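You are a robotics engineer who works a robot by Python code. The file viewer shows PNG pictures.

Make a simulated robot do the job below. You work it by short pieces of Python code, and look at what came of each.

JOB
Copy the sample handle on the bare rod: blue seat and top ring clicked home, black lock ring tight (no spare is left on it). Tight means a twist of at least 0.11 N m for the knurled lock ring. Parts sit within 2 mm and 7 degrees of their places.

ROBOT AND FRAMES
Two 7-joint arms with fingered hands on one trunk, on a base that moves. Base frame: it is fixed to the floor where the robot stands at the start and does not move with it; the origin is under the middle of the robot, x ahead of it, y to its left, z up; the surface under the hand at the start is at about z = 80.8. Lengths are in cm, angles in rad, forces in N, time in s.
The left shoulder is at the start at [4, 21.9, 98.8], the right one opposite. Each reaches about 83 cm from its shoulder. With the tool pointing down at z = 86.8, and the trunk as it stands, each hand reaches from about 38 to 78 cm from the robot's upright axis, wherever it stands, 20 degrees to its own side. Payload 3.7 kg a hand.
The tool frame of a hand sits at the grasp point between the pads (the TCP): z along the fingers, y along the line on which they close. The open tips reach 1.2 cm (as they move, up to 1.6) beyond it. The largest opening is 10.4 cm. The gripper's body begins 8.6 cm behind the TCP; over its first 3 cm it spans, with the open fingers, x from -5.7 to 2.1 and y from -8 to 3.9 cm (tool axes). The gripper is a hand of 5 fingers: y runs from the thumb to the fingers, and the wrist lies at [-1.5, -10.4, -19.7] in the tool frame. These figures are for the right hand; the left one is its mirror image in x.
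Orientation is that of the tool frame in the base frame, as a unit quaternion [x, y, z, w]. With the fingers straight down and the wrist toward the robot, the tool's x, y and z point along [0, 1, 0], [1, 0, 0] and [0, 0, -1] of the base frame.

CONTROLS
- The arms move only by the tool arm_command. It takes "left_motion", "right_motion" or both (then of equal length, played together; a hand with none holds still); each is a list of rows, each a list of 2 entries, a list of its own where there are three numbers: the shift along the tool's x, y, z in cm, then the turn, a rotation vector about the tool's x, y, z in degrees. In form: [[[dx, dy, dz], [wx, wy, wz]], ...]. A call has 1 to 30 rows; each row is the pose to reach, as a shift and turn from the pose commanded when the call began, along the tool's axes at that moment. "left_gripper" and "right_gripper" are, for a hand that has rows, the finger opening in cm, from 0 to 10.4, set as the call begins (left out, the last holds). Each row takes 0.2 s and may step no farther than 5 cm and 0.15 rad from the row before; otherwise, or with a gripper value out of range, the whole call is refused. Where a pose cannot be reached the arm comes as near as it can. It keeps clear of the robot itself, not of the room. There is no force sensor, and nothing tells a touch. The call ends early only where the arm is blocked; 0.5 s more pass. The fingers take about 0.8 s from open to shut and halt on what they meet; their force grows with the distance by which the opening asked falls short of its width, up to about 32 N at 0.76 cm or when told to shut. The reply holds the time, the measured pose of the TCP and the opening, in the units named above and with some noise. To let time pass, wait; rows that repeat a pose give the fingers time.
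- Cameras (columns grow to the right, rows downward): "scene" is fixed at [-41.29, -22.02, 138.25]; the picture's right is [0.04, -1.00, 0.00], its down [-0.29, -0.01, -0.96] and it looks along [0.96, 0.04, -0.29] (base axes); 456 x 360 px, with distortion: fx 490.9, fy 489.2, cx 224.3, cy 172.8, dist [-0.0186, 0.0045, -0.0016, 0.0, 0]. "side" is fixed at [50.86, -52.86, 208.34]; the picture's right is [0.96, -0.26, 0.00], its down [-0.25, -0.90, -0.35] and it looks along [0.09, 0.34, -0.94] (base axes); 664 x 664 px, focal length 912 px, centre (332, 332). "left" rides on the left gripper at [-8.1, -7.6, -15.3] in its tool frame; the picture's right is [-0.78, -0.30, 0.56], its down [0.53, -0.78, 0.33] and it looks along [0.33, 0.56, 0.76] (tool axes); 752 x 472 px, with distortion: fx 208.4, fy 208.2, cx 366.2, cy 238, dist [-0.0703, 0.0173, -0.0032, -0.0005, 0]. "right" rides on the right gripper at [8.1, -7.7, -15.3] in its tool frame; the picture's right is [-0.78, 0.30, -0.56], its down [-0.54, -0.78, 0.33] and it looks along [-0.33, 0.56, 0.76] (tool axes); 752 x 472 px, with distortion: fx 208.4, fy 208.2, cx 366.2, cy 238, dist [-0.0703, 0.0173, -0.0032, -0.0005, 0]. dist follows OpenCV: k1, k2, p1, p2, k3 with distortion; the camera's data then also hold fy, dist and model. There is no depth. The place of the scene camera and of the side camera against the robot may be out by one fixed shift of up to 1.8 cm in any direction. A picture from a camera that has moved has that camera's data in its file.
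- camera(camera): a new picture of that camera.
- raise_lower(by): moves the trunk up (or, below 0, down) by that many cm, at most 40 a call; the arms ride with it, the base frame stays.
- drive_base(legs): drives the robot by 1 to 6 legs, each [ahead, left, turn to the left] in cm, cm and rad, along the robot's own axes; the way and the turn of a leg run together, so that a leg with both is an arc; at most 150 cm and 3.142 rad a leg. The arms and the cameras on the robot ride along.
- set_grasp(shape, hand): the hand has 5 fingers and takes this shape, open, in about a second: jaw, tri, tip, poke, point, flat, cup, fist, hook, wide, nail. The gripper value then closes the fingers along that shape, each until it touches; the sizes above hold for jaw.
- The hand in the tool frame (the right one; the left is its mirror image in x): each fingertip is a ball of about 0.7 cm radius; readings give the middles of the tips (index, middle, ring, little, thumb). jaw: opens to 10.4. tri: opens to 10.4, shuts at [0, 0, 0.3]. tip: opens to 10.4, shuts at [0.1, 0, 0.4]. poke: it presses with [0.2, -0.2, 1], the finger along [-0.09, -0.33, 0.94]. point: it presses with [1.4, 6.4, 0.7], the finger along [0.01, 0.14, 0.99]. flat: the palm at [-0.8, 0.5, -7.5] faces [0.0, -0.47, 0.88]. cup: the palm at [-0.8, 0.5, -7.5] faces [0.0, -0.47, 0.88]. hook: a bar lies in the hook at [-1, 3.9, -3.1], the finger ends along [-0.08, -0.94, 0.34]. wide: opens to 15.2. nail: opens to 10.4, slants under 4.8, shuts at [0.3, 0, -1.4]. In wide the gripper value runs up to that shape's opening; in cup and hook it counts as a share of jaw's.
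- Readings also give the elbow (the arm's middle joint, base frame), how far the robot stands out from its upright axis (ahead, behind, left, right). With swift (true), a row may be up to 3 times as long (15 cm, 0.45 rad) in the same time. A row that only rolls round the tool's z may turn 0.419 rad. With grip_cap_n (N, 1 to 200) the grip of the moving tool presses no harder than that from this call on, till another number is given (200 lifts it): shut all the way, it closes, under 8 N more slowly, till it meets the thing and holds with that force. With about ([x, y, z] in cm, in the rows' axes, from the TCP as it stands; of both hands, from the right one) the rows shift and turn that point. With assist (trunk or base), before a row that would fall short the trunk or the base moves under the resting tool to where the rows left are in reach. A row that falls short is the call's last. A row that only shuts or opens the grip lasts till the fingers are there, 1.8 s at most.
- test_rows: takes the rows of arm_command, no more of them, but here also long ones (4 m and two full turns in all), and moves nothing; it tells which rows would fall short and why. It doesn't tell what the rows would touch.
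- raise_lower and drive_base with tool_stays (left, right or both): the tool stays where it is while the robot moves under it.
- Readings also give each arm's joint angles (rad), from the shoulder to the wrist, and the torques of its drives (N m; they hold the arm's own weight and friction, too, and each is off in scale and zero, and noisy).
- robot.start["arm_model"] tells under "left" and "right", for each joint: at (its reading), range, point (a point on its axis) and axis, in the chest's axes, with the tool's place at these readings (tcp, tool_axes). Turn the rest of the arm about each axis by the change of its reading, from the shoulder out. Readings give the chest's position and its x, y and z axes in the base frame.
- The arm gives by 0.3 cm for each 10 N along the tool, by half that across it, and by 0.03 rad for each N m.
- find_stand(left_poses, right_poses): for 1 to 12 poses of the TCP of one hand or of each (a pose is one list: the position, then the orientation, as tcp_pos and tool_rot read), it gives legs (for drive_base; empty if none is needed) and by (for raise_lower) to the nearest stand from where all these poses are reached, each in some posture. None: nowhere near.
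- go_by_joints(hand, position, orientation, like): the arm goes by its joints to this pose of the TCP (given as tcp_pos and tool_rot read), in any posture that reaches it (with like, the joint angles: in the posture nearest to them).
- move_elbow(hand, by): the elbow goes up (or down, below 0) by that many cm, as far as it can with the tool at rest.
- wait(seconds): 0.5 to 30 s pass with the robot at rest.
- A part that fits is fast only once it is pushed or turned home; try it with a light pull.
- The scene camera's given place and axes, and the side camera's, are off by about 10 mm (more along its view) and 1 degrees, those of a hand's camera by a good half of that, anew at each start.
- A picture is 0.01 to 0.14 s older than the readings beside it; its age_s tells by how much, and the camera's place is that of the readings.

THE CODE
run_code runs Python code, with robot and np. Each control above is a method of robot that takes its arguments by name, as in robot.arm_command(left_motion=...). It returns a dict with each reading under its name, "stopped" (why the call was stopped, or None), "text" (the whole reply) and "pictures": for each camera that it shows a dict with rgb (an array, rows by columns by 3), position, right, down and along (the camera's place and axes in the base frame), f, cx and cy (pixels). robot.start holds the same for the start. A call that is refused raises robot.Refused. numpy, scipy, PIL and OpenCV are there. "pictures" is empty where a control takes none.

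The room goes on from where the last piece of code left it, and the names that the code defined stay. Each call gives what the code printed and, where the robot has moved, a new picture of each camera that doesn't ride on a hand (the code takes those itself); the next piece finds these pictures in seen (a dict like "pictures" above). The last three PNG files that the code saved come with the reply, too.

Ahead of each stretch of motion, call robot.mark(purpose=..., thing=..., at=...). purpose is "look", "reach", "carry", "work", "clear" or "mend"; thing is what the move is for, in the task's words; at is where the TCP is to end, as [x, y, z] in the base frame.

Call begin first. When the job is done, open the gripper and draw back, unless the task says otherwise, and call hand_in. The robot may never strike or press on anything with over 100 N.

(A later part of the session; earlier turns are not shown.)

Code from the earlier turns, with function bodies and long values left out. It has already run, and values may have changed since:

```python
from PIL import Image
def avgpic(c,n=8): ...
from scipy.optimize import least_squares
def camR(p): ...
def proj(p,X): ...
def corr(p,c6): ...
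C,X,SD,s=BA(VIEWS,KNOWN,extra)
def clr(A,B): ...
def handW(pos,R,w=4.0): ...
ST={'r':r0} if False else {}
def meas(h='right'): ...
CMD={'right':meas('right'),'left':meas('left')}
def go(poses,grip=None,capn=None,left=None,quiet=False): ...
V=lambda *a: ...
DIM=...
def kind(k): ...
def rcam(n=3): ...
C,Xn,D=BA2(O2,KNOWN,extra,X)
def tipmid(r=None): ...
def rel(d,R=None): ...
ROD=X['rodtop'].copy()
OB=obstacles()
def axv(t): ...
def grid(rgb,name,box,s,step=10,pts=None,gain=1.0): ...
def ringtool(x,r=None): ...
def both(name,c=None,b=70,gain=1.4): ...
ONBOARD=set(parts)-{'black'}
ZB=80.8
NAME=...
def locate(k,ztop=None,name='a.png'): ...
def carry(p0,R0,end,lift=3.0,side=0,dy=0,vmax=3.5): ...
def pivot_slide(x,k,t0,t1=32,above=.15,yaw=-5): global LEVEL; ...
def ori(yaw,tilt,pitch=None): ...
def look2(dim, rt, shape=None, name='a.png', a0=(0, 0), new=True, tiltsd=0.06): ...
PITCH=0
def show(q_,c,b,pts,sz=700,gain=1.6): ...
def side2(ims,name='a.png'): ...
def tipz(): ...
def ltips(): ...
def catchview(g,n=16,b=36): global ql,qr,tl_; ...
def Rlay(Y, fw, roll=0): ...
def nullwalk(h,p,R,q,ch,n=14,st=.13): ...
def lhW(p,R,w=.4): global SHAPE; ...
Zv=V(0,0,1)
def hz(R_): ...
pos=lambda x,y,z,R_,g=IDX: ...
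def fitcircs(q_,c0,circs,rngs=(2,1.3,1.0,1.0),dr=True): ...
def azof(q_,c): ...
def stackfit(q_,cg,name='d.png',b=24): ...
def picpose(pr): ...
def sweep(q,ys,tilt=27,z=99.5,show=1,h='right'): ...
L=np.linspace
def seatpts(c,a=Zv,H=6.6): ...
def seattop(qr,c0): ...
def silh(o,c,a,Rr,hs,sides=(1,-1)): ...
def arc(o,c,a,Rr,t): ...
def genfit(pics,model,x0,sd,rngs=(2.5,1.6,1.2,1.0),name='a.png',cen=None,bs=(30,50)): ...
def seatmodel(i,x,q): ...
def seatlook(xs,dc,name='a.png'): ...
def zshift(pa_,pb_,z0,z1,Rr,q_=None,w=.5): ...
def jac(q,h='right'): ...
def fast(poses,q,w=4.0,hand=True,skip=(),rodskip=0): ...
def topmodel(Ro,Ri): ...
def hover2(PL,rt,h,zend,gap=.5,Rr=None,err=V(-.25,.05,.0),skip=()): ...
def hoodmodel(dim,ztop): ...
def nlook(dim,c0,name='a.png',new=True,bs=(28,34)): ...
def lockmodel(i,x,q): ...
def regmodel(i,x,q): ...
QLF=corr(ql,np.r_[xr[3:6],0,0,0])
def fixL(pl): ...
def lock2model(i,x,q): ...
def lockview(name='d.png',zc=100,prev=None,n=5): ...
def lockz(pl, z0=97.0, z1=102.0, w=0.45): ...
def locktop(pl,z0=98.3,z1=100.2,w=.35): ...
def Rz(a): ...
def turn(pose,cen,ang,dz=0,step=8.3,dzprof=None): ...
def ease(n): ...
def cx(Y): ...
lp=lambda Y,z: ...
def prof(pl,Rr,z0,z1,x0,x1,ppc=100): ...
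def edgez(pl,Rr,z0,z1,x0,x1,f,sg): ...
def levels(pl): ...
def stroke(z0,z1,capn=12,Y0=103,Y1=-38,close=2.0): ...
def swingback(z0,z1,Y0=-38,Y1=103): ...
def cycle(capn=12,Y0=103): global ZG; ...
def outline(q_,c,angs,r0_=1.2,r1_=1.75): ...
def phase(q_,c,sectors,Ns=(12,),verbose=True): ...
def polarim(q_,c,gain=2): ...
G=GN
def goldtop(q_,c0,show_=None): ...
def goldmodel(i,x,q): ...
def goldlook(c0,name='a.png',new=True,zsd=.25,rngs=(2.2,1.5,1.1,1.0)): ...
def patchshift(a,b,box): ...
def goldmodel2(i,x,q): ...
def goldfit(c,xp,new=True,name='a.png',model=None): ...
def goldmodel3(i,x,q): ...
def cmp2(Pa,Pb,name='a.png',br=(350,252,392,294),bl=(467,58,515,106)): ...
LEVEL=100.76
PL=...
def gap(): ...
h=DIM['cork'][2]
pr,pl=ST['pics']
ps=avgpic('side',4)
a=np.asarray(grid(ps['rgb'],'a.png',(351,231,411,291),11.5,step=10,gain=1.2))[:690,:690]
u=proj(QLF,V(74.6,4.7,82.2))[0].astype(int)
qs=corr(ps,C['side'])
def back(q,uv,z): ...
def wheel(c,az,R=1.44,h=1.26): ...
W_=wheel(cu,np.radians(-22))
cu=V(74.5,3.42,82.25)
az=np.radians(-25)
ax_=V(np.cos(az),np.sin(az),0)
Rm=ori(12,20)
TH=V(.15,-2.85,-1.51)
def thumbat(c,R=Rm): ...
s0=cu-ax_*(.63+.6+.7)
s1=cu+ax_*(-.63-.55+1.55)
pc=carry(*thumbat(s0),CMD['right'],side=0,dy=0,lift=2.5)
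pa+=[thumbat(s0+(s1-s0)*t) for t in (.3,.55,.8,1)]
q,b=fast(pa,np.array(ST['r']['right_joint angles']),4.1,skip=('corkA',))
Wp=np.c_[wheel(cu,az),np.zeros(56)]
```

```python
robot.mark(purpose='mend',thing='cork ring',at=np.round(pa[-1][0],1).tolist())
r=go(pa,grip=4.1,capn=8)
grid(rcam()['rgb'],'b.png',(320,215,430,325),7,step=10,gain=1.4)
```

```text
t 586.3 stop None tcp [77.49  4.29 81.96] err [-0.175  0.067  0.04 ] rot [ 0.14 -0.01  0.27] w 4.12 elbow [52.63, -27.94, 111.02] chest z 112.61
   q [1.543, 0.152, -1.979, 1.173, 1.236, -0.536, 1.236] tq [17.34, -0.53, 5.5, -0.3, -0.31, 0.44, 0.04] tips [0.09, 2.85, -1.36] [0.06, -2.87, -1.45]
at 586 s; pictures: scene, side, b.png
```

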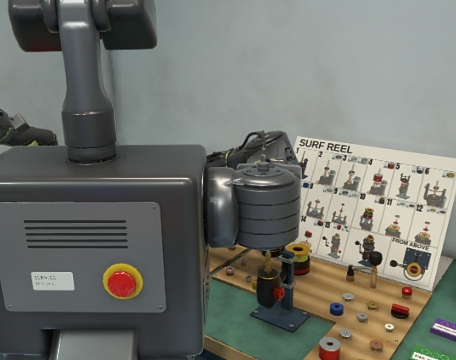

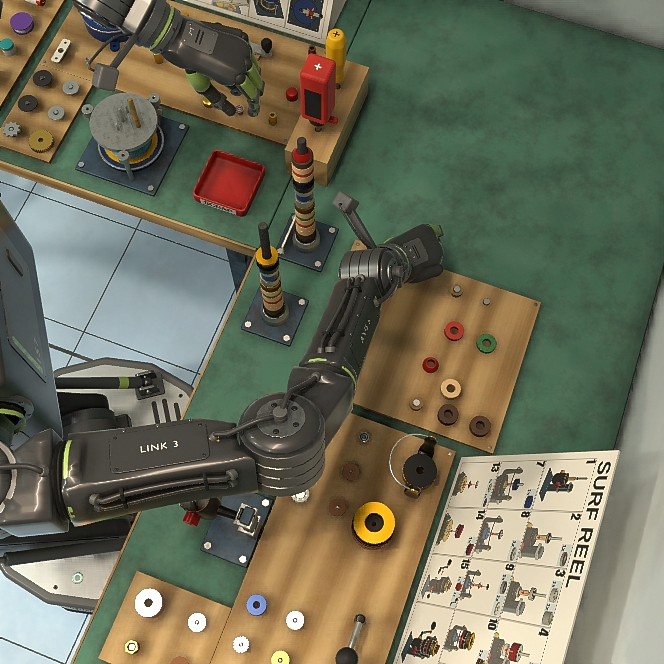

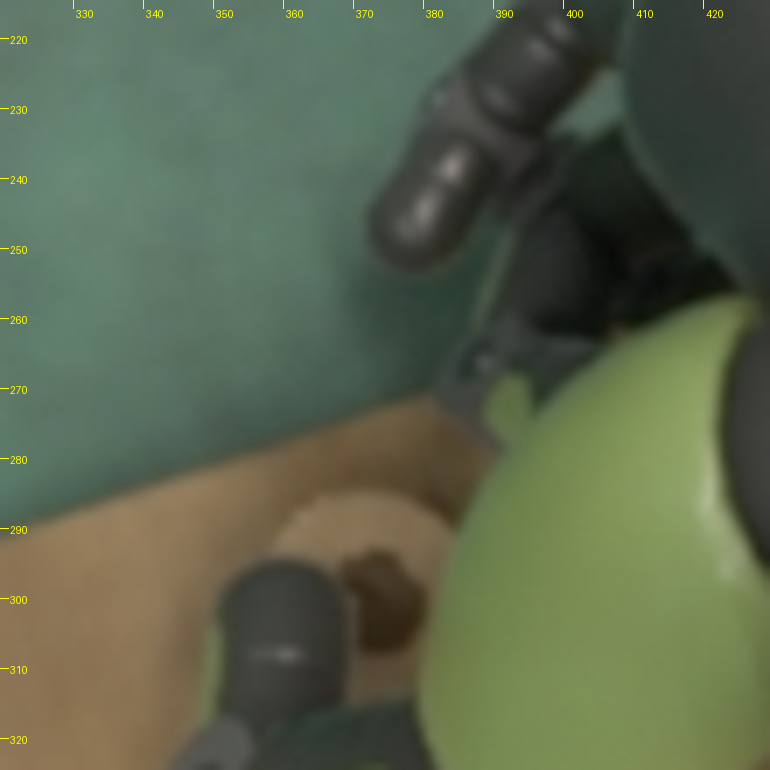

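```python
q_=rcam(); c_=back(q_,V(373.2,299.6),82.04); print(c_)
X['corkA']=V(*c_[:2],81.8)
xg_,pg=fitcircs(q_,c_,[(0,1.44,azof(q_,c_)+np.pi+L(-.7,.9,24),1),(0,.63,L(-3.1,3.1,30),0)]); print(xg_)
side2([show(q_,c_,24,pg,700,1.8),show(fixL(avgpic('left',3)),c_,20,arc(QLF['position'],V(*xg_[:2],82.04),Zv,1.44,L(-3.1,3.1,24))[0],700,1.6)])
print(tipmid())
```

```text
[76.309  2.592 82.04 ]
[76.253  2.528 -0.027]
[77.567  3.884 83.305]
at 586 s; pictures: a.png
```

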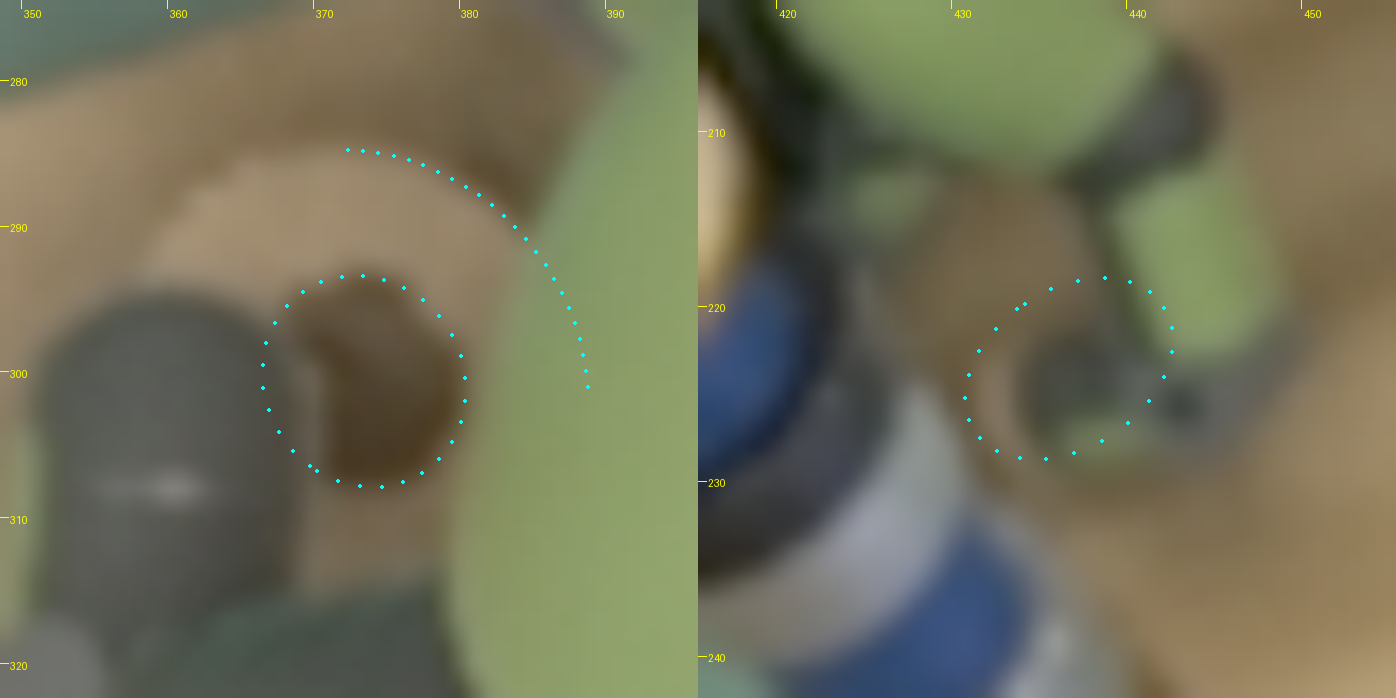

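```python
cc=V(76.253,2.528,82.04); X['corkA']=V(*cc[:2],81.8)
R1=ori(12,24); e_=V(-.14,.02,-.02)
def tipsat(c,R,e=e_): return (V(*c)-R@G-e,R)
print(G, meas()[0]+meas()[1]@G, tipmid())
pa=[tipsat((76.8,3.1,83.35),ori(12,22)),tipsat((cc[0],cc[1],83.2),R1),tipsat((cc[0],cc[1],82.8),R1)]
robot.mark(purpose='mend',thing='cork ring',at=np.round(tipsat((cc[0],cc[1],81.65),R1)[0],1).tolist())
r=go(pa); cc=locate('corkA'); print(tipmid())
```

```text
[ 0.25 -0.03 -1.45] [77.516  4.025 83.407] [77.567  3.884 83.305]
t 587.3 stop None tcp [76.21  3.02 81.47] err [-0.137  0.152  0.076] rot [-0.09 -0.3  -0.11] w 4.12 elbow [52.08, -30.79, 110.41] chest z 112.6
   q [1.52, 0.239, -1.965, 1.276, 1.148, -0.489, 1.321] tq [16.51, -0.1, 5.66, 0.37, -0.18, 0.5, -0.08] tips [0.09, 2.85, -1.36] [0.06, -2.87, -1.45]
ring [76.217  2.487 82.04 ] vs map [-0.036 -0.041] vs tips [-0.08 -0.04] rms 4.5
[76.297  2.528 82.785]
at 587 s; pictures: scene, side, a.png
```

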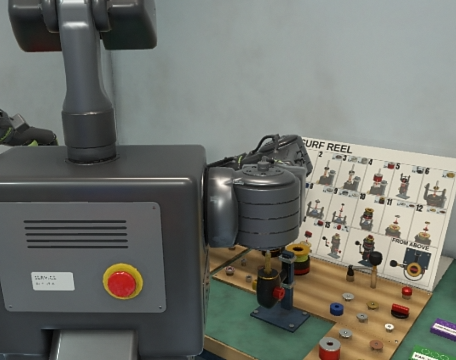

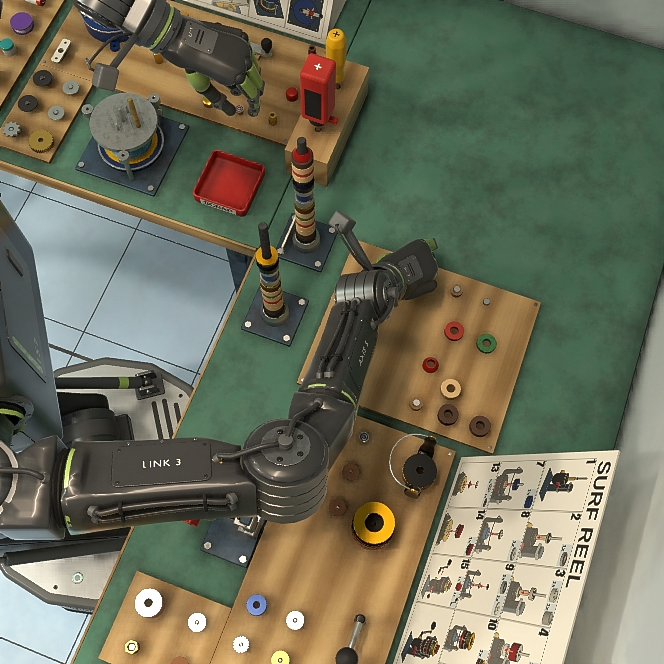

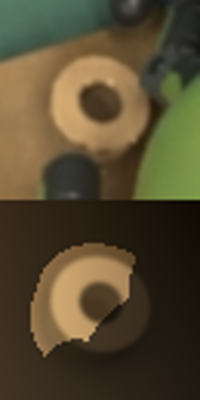

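```python
d=cc[:2]-tipmid()[:2]; dz=81.57-tipz()
r=go([rel([d[0]*.6,d[1]*.6,dz*.6]),rel([d[0],d[1],dz*.92]),rel([d[0],d[1],dz])]); print('tipz',tipz(),tipmid()[:2]-cc[:2])
if 81.45<tipz()<81.68:
    r=go([CMD['right']]*2,grip=1.9,capn=6); print('gap',gap(),'tipz',tipz())
    cc2=locate('corkA'); rt=ringtool(cc2); print(rt, r['right_fingertips'])
    grid(rcam()['rgb'],'b.png',(330,235,410,315),9,step=0,gain=1.4)
```

```text
t 588.2 stop None tcp [76.2   2.81 80.24] err [-0.067 -0.017  0.062] rot [-0.09 -0.3  -0.11] w 4.12 elbow [52.04, -30.41, 109.42] chest z 112.6
   q [1.494, 0.234, -1.965, 1.258, 1.124, -0.478, 1.328] tq [15.92, -1.59, 5.21, 0.0, -0.03, 0.31, -0.07] tips [0.09, 2.85, -1.36] [0.06, -2.87, -1.45]
tipz 81.55525278041452 [ 0.07 -0.17]
t 589.9 stop None tcp [76.12  2.94 80.4 ] err [-0.147  0.113  0.222] rot [-0.16 -0.38 -0.12] w 2.42 elbow [52.04, -30.41, 109.42] chest z 112.6
   q [1.494, 0.234, -1.965, 1.258, 1.121, -0.476, 1.33] tq [16.98, -0.61, 5.55, 0.24, -0.21, 0.45, -0.06] tips [0.31, 1.89, -1.33] [0.15, -1.94, -1.51]
gap 3.8375643317083297 tipz 81.79209328386584
ring [76.135  2.61  82.04 ] vs map [-0.118  0.082] vs tips [-0.027  0.031] rms 4.1
[ 0.362 -0.044 -1.633] [[0.31, 1.89, -1.33], [-0.76, -0.23, -5.88], [-2.44, -0.5, -6.53], [-3.67, -0.53, -6.96], [0.15, -1.94, -1.51]]
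at 590 s; pictures: scene, side, a.png, b.png
```

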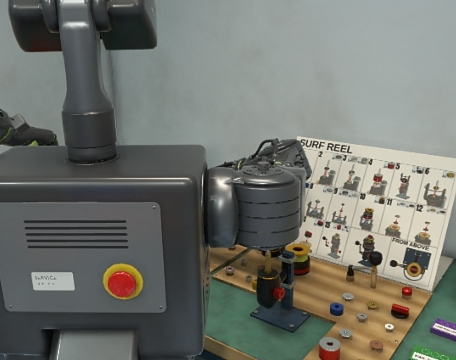

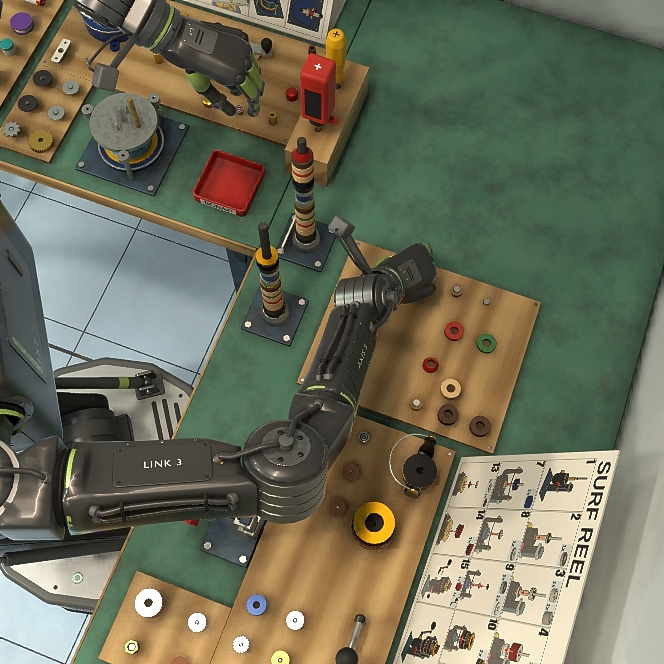

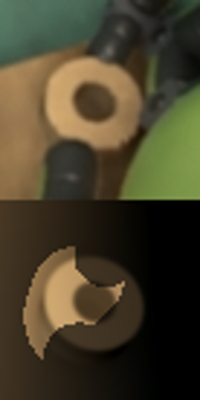

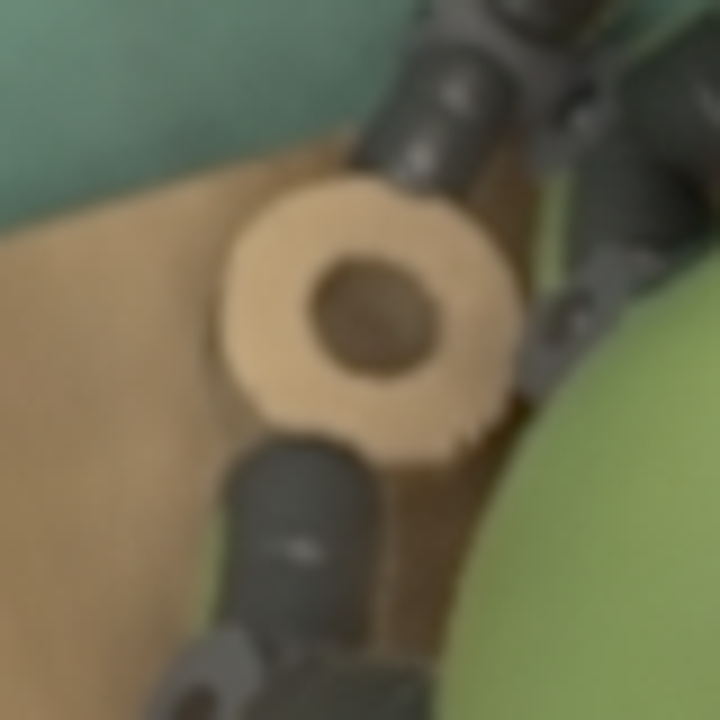

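```python
pa0=rcam()
robot.mark(purpose='carry',thing='cork ring',at=np.round(V(ROD[0],ROD[1],LEVEL+1.25)-ori(22,24)@rt,1).tolist())
r=go([rel([0,0,.6]),rel([0,0,1.4]),rel([0,0,2.2])]); print('gap',gap())
pa1=rcam()
side2([np.asarray(grid(p_['rgb'],'b.png',(335,240,405,310),10,step=10,gain=1.4))[:698,:698] for p_ in (pa0,pa1)],'b.png')
```

```text
t 590.9 stop None tcp [76.23  2.87 82.38] err [-0.037  0.043  0.002] rot [-0.18 -0.37 -0.21] w 2.38 elbow [52.02, -30.89, 110.57] chest z 112.6
   q [1.531, 0.251, -1.948, 1.293, 1.155, -0.51, 1.311] tq [17.16, -0.46, 5.78, 0.37, -0.11, 0.46, -0.11] tips [0.15, 1.96, -1.41] [0.15, -1.94, -1.51]
gap 3.9012818406262317
at 591 s; pictures: scene, side, b.png
```

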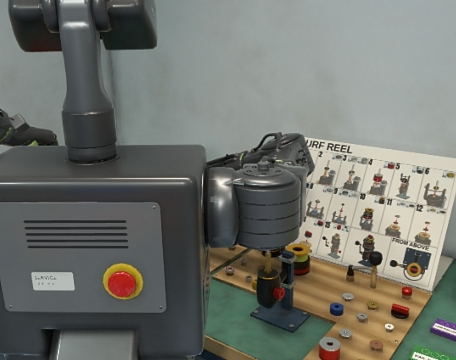

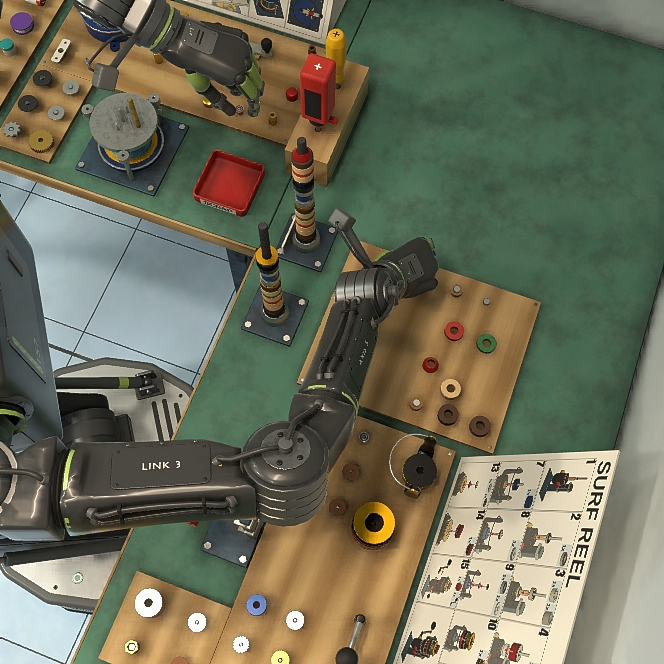

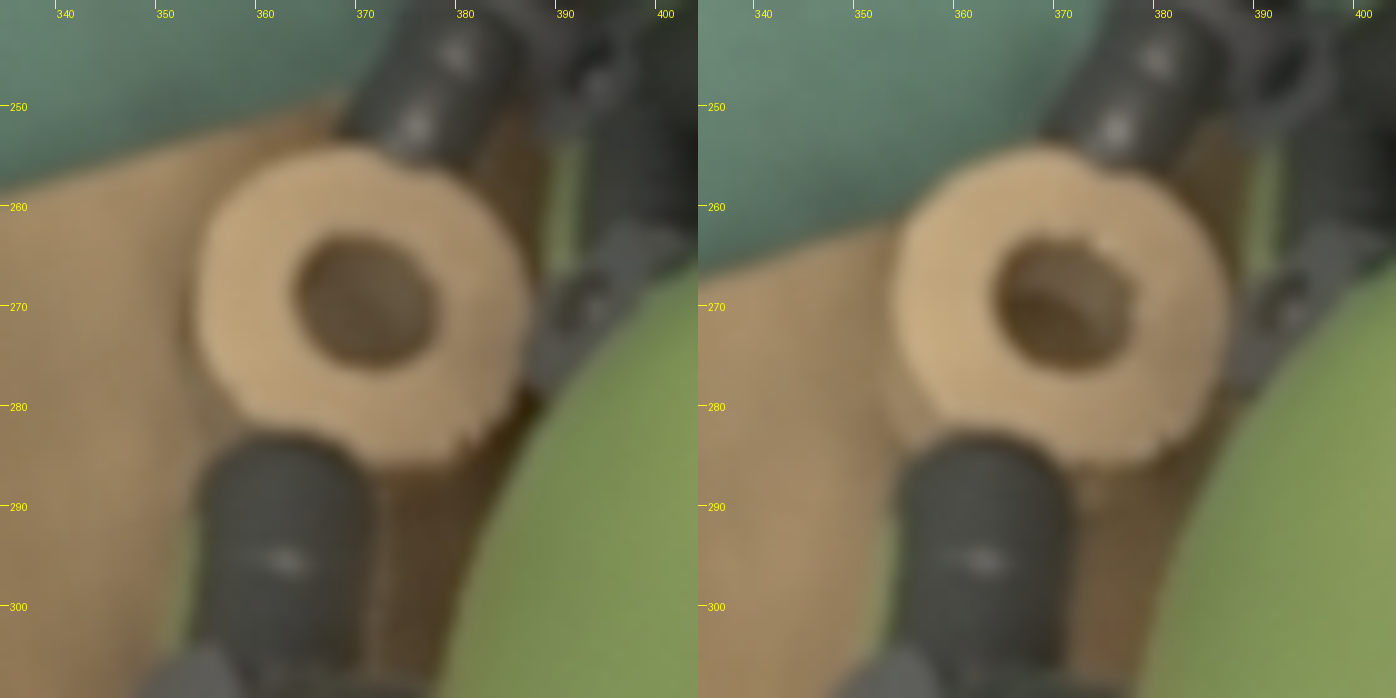

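```python
def ringmodel1(dim):
    def m(i,x,q):
        c=x[:3]; a=axv(x[3:5]); o=q['position']; ro,ri,h=x[5:8]
        return [arc(o,c,a,ro,np.r_[L(-2.9,-.7,30),L(.4,2.5,26)]),arc(o,c,a,ri,L(-3.1,3.1,36)),arc(o,c-h*a,a,ri,np.pi+L(-.7,.7,12))]
    return m
p_,R_=meas(); c0=p_+R_@rt; q_=pa1
for a0 in ((0,0),(.1,0),(.2,0),(.15,-.1),(.15,.1)):
    c_=back(q_,V(371,269.9),c0[2])
    x,e=genfit2([q_],ringmodel1(DIM['cork']),np.r_[c_,a0,1.44,.63,1.26],[.3,.3,.3,.2,.2,.02,.02,.04],name='a.png',bs=(24,),csd=(.001,))
    print(np.round(x[:3]-tipmid(),2),np.round(np.degrees(x[3:5]),1),np.round(x[5:8],2),'cost %.0f'%ST['cost'],np.round(ST['W']))
print(PITCH)
```

```text
[0.09 0.11 0.21] [-1.  -0.2] [1.44 0.62 1.24] cost 17 [104.]
[0.09 0.11 0.2 ] [-0.9 -0.2] [1.44 0.62 1.24] cost 17 [104.]
[0.09 0.11 0.2 ] [-0.9 -0.2] [1.44 0.62 1.24] cost 18 [104.]
[0.09 0.11 0.2 ] [-0.9 -0.2] [1.44 0.62 1.24] cost 18 [104.]
[0.09 0.11 0.21] [-0.9 -0.2] [1.44 0.62 1.24] cost 18 [104.]
0
at 591 s; pictures: a.png
```

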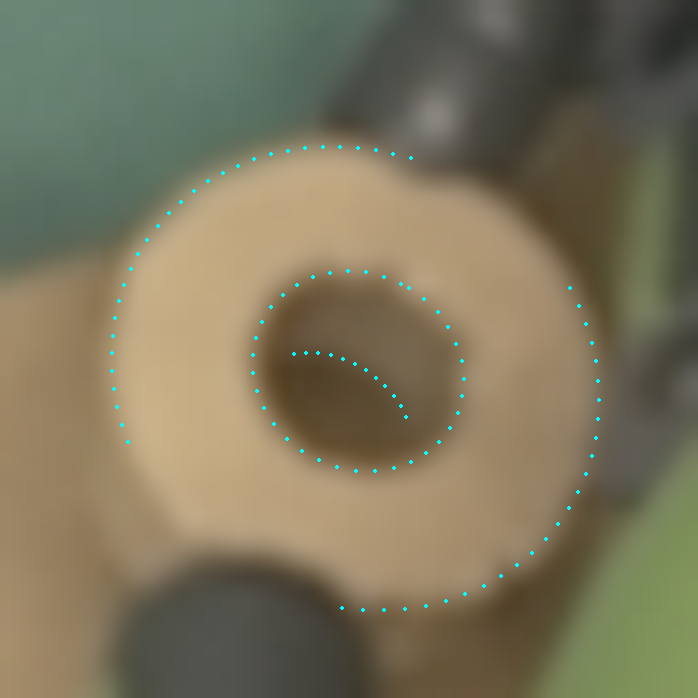

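```python
PL['lift']=1.5; rt=V(.36,-.02,-1.80)
r=hover2(PL,rt,h,LEVEL+h,gap=.55,Rr=ori(22,24),err=V(-.22,.08,0))
print('gap',gap())
x=look2(DIM['cork'],rt)
```

```text
16 {'arm': 3.9, 'rod': 2.8, 'hand': 5.2, 'part': 7.05, 'mg': 0.46, 'q6': 0.52, 'er': 0.0, 'ez': 126.3} over top 1.9
t 594.3 stop None tcp [ 56.73   0.07 108.86] err [-0.229 -0.052 -0.027] rot [-0.28 -0.16  0.06] w 2.36 elbow [43.97, -41.26, 126.76] chest z 112.22
   q [2.135, 0.6, -1.702, 2.058, 1.604, -0.908, 1.34] tq [11.05, -1.35, 5.59, -2.42, -0.36, 0.52, -0.02] tips [0.15, 1.96, -1.41] [0.15, -1.94, -1.51]
gap 3.9012818406262317
ring off [0.101 0.109] gap 0.39 tilt [-0.6  1.8] shift [0.06 0.05 0.07] sc 3.95 cam [ 0.04  0.18 -0.04] [-0.05  0.08 -0.08] dims [0.   0.   0.01] [-0.04 -0.04  0.02] kin [0.   0.07]
at 594 s; pictures: scene, side, a.png
```

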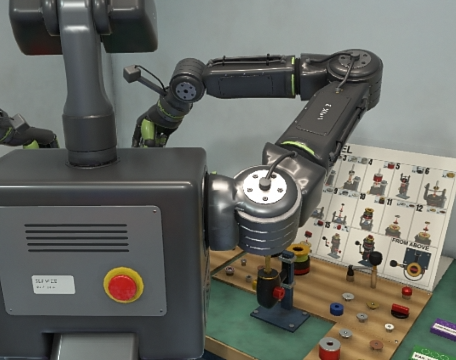

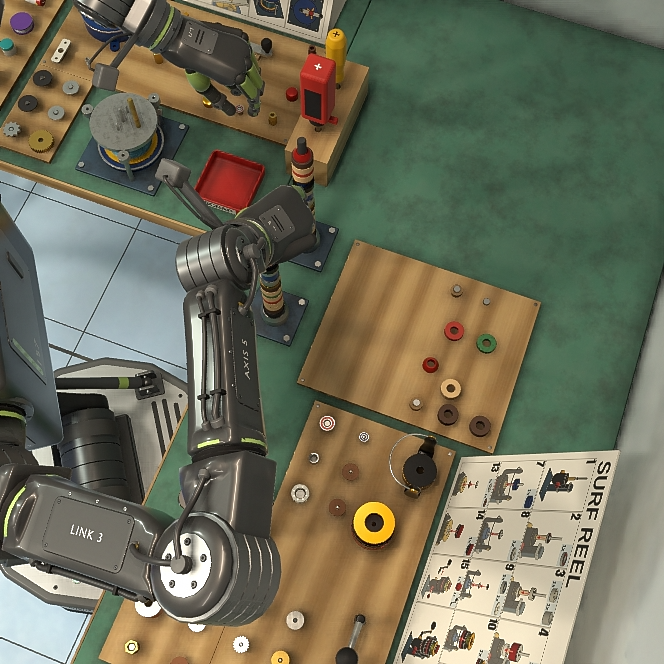

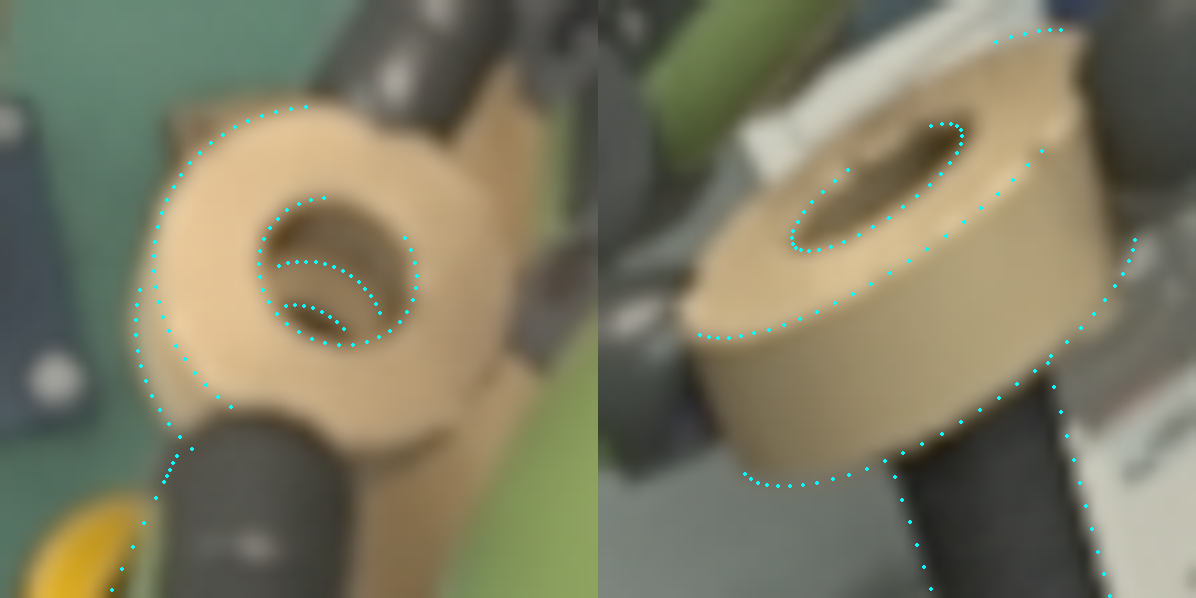

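```python
def thickmodel(i,x,q):
    c=x[:3]; a=axv(x[3:5]); o=q['position']; ro,ri,h,rr_=x[5:9]   # c: top centre
    if i==0:
        m=[arc(o,c,a,ro,np.r_[L(-2.9,-1.7,16)]),arc(o,c-h*a,a,ro,L(-1.45,-.8,8)),arc(o,c,a,ro,L(.5,1.3,10)),arc(o,c,a,ri,L(-3.1,3.1,36))]
        if c[2]-h-ROD[2]>-9 and TM['holeb']: m.append(arc(o,c-h*a,a,ri,np.pi+L(-.65,.65,12)))
        if TM['rod']: m.append(arc(o,ROD-[0,0,.03],Zv,rr_,np.pi+L(-TM['rod'],TM['rod'],14)))
        return m
    return [arc(o,c,a,ro,np.pi+L(-1.1,1.1,20)),arc(o,c,a,ro,L(-1.2,1.2,24)),arc(o,c-h*a,a,ro,L(-1.45,1.45,30)),arc(o,c,a,ri,L(-3.1,3.1,30)),silh(o,c,a,ro,L(-h+.08,-h+.4,4)+0)][:4]+SIL(o,c,a,ro,h)
def SIL(o,c,a,ro,h):
    v=o-c; v=v-a*(v@a); dd=np.linalg.norm(v); v/=dd; t=np.cross(a,v); s=ro/dd; out=[]
    for sg in (1,-1):
        e=ro*(v*s+sg*t*np.sqrt(1-s*s)); z=L(-h+.06,-h+min(.45,h*.4),5); A=c+e+z[:,None]*a; out.append((A,A+.01*a))
    return out
TM=dict(holeb=True,rod=.5)
def thickfit(x0,dim,new=False,name='a.png',rngs=(1.8,1.4,1.1,1.0),cin=None,bs=(24,34)):
    if new: ST['pics']=(avgpic('right',4),avgpic('left',4))
    pr,pl=ST['pics']; qr=corr(pr,C['right']); ql=fixL(pl); c=x0[:3]
    if cin is not None: qr=corr(qr,np.r_[camR(qr)@(c-(np.array(qr['position'])+camR(qr).T@cin)),0,0,0])
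    x,e=genfit2([qr,ql],thickmodel,np.r_[c,x0[3:5],dim[0],dim[1],dim[2],.53],[.2,.2,.25,.06,.06,.015,.012,.03,.012],cen=c-[0,0,dim[2]/2],bs=bs,name=name,rngs=rngs)
    q2=corr(qr,np.r_[x[9:12],0,0,0]); ST['cin']=camR(q2)@(x[:3]-np.array(q2['position']))
    bot=x[:3]-x[7]*axv(x[3:5])
    print('bottom off',np.round(bot[:2]-ROD[:2],3),'gap %.2f'%(bot[2]-ROD[2]),'tilt',np.round(np.degrees(x[3:5]),1),'dims',np.round(x[5:9],2),'cam',np.round(x[9:12],2),'sd',np.round(e[:3],3),'cost %.0f'%ST['cost'],np.round(ST['W'])); return x
def thickmodel(i,x,q):
    c=x[:3]; a=axv(x[3:5]); o=q['position']; ro,ri,h,rr_=x[5:9]   # c: top centre
    if i==0:
        m=[arc(o,c,a,ro,np.r_[L(-2.9,-1.7,16)]),arc(o,c-h*a,a,ro,L(-1.45,-.8,8)),arc(o,c,a,ro,L(.5,1.3,10)),arc(o,c,a,ri,L(-3.1,3.1,36))]
        if TM['holeb']: m.append(arc(o,c-h*a,a,ri,np.pi+L(-.65,.65,12)))
        if TM['rod']: m.append(arc(o,ROD-[0,0,.03],Zv,rr_,np.pi+L(-TM['rod'],TM['rod'],14)))
        return m
    return [arc(o,c,a,ro,np.pi+L(-1.1,1.1,20)),arc(o,c,a,ro,L(-1.2,1.2,24)),arc(o,c-h*a,a,ro,L(-1.45,1.45,30)),arc(o,c,a,ri,L(-3.1,3.1,30))]+SIL(o,c,a,ro,h)
cin0=camR(corr(pa1,V(0,0,0,0,0,0)))
q_=corr(ST['pics'][0],C['right']); cin=camR(q_)@(back(q_,V(370.9,269.8),x[2])-np.array(q_['position']))
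for d in ((0,0,0),(.05,.05,.1),(-.08,-.08,.1)):
    y=thickfit(np.r_[x[:3]+V(*d),0,0],(1.44,.62,1.25),cin=cin)
```

```text
bottom off [0.077 0.046] gap 0.52 tilt [-0.8  1. ] dims [1.43 0.61 1.16 0.53] cam [0.02 0.05 0.07] sd [0.023 0.031 0.017] cost 50 [ 96. 108.]
bottom off [0.095 0.021] gap 0.50 tilt [-0.8  1. ] dims [1.43 0.61 1.16 0.53] cam [0.03 0.17 0.08] sd [0.023 0.031 0.017] cost 51 [ 96. 108.]
bottom off [0.09  0.025] gap 0.51 tilt [-0.8  0.9] dims [1.43 0.61 1.16 0.53] cam [0.01 0.   0.13] sd [0.024 0.031 0.017] cost 49 [ 96. 107.]
at 594 s; pictures: a.png
```

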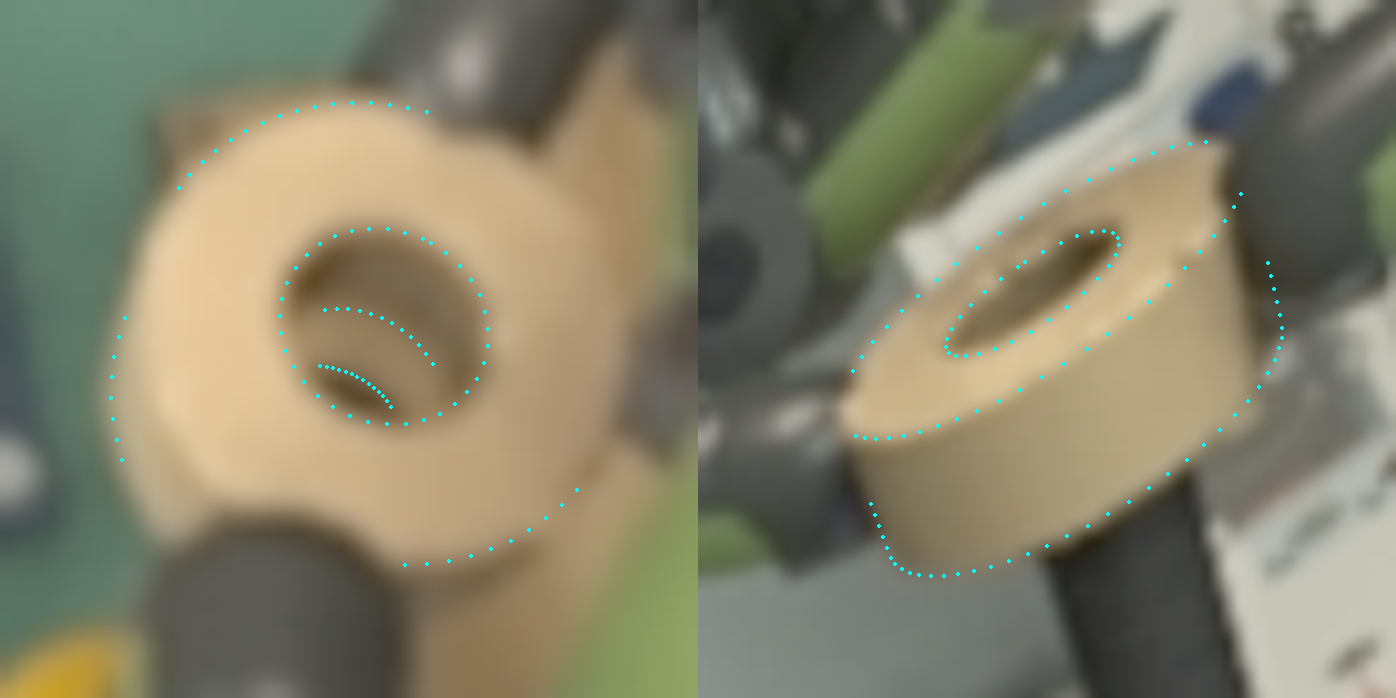

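```python
y0=y.copy(); cin=ST['cin']; d=V(-.075,-.045,-.42)
r=go([rel(d*[.8,.8,.55]),rel(d)],quiet=True)
TM['rod']=.7
y=thickfit(np.r_[y0[:3]+d,y0[3:5]],(1.44,.615,1.18),new=True,cin=cin)
y=thickfit(y,(1.44,.615,1.18),cin=cin)
```

```text
bottom off [0.047 0.013] gap 0.01 tilt [-0.4  0.8] dims [1.44 0.61 1.15 0.51] cam [-0.02  0.    0.09] sd [0.017 0.021 0.014] cost 46 [ 96. 107.]
bottom off [0.048 0.012] gap 0.01 tilt [-0.4  0.9] dims [1.43 0.6  1.15 0.51] cam [-0.01  0.    0.04] sd [0.017 0.021 0.014] cost 46 [ 96. 107.]
at 595 s; pictures: scene, side, a.png
```

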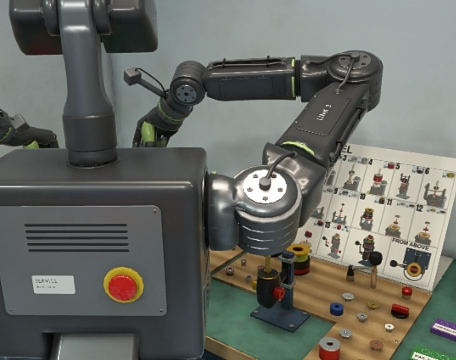

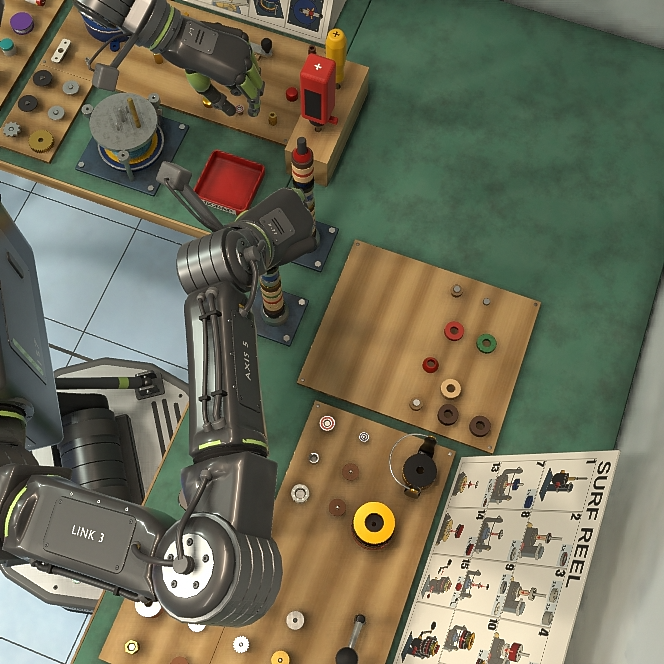

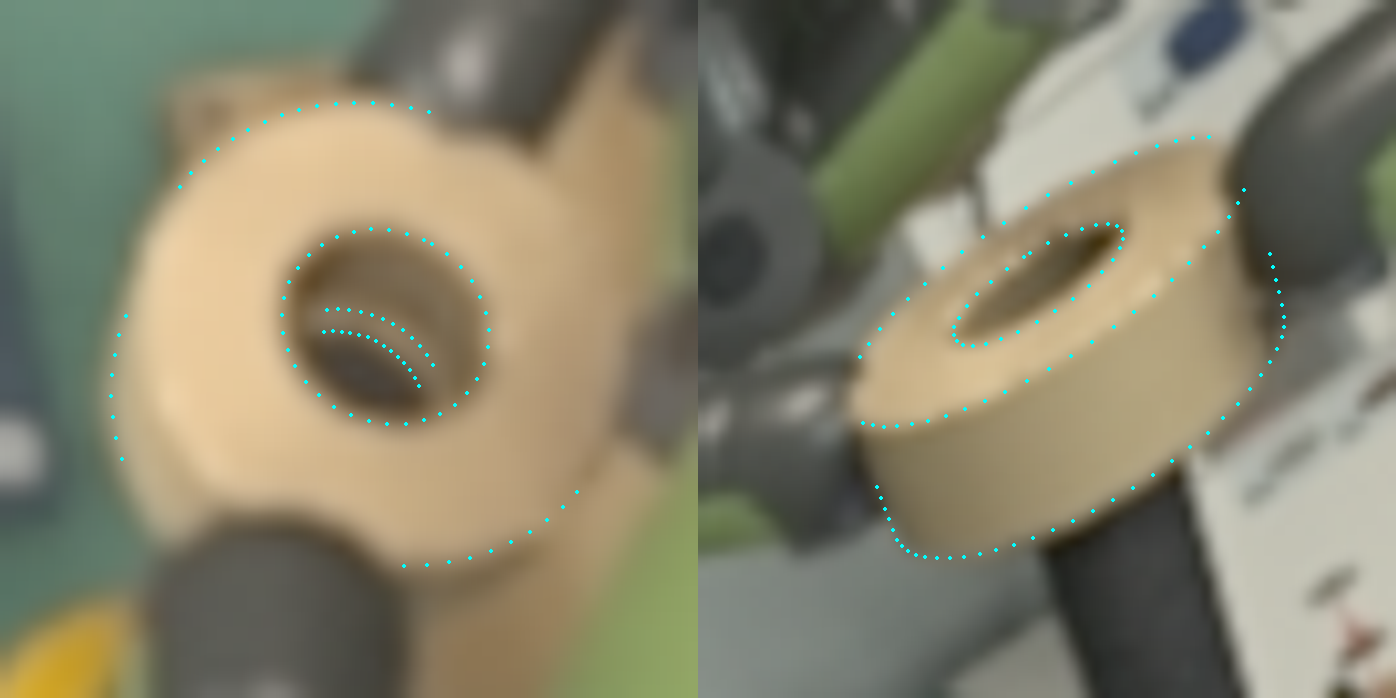

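```python
y0=y.copy(); d=V(-.045,-.012,-.5)
r=go([rel(d*[1,1,.12]),rel(d*[1,1,.5]),rel(d)],quiet=True)
TM['holeb']=False; TM['rod']=.8
y=thickfit(np.r_[y0[:3]+d,y0[3:5]],(1.44,.615,1.17),new=True,cin=cin); print(gap())
```

```text
bottom off [-0.014 -0.045] gap -0.44 tilt [-0.5  0.3] dims [1.43 0.6  1.17 0.53] cam [ 0.01 -0.01  0.01] sd [0.016 0.019 0.014] cost 37 [ 84. 106.]
3.7942851764199275
at 596 s; pictures: scene, side, a.png
```

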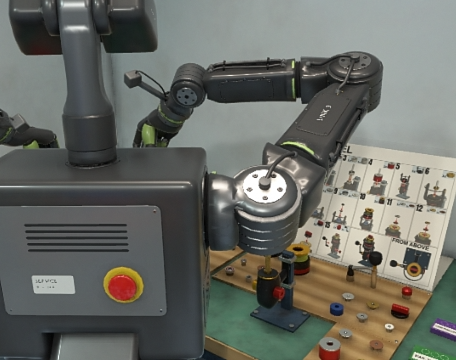

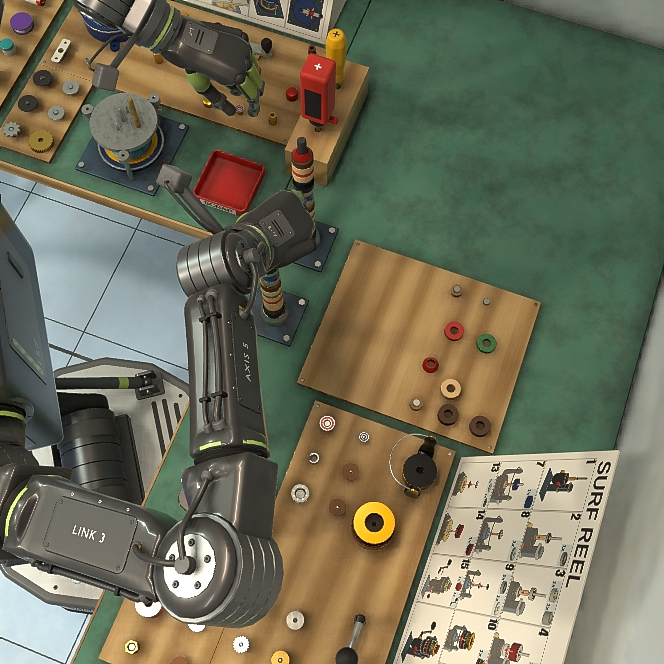

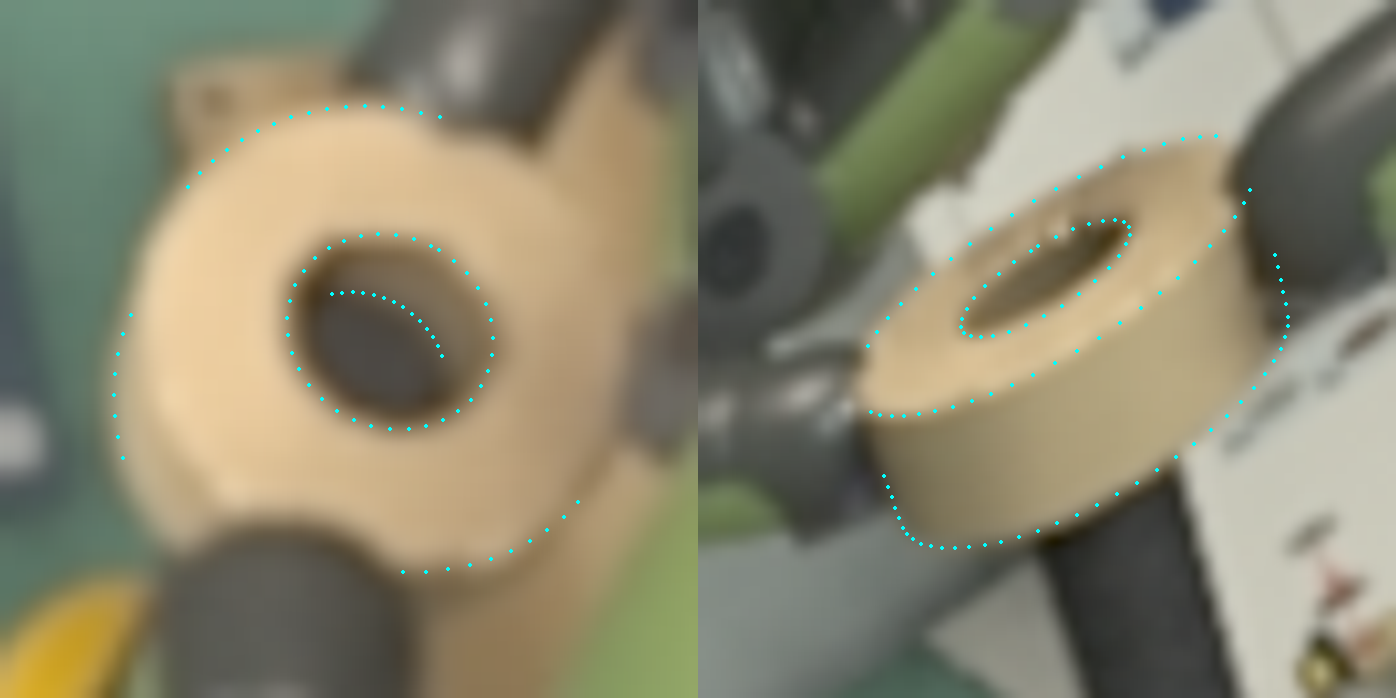

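```python
def slide2(x,k,h,t0,t1,above=.1,comp=V(-.12,.06,0),ex=V(0,0,0)):
    global LEVEL
    xt=x.copy(); hD=DIM[kind(k)][2]
    P=pivot_slide(xt,k,t0,t1,above=above+h-hD)
    z0_=CMD['right'][0][2]
    P=[(p_+comp*min(1,(z0_-p_[2])/7.5)+ex,R_) for p_,R_ in P]
    robot.mark(purpose='carry',thing=NAME[kind(k)],at=np.round(P[-1][0],1).tolist())
    r=go(P); LEVEL+=h; both('c.png',b=50); print('gap',gap()); return r
r=slide2(y,'corkA',1.22,24,25,ex=V(.01,.03,0))
```

```text
rod clearance [0.71, 0.5, 0.25, 0.23, 0.25, 0.23, 0.21, 0.23, 0.21]
slide 7.54 {'arm': 11.9, 'rod': 99.0, 'hand': 99.0, 'part': 99.0, 'mg': 0.37, 'q6': 0.79, 'er': 0.0, 'ez': 122.6}
t 598.1 stop None tcp [ 56.6    0.18 100.41] err [-0.123  0.008 -0.027] rot [-0.28 -0.46  0.13] w 2.37 elbow [46.25, -41.22, 122.66] chest z 112.45
   q [1.972, 0.606, -1.813, 2.164, 1.267, -0.806, 1.532] tq [10.99, -1.14, 5.3, 0.35, -0.12, 0.44, 0.0] tips [0.28, 1.93, -1.42] [0.11, -1.86, -1.48]
gap 3.7942851764199275
at 598 s; pictures: scene, side, c.png
```

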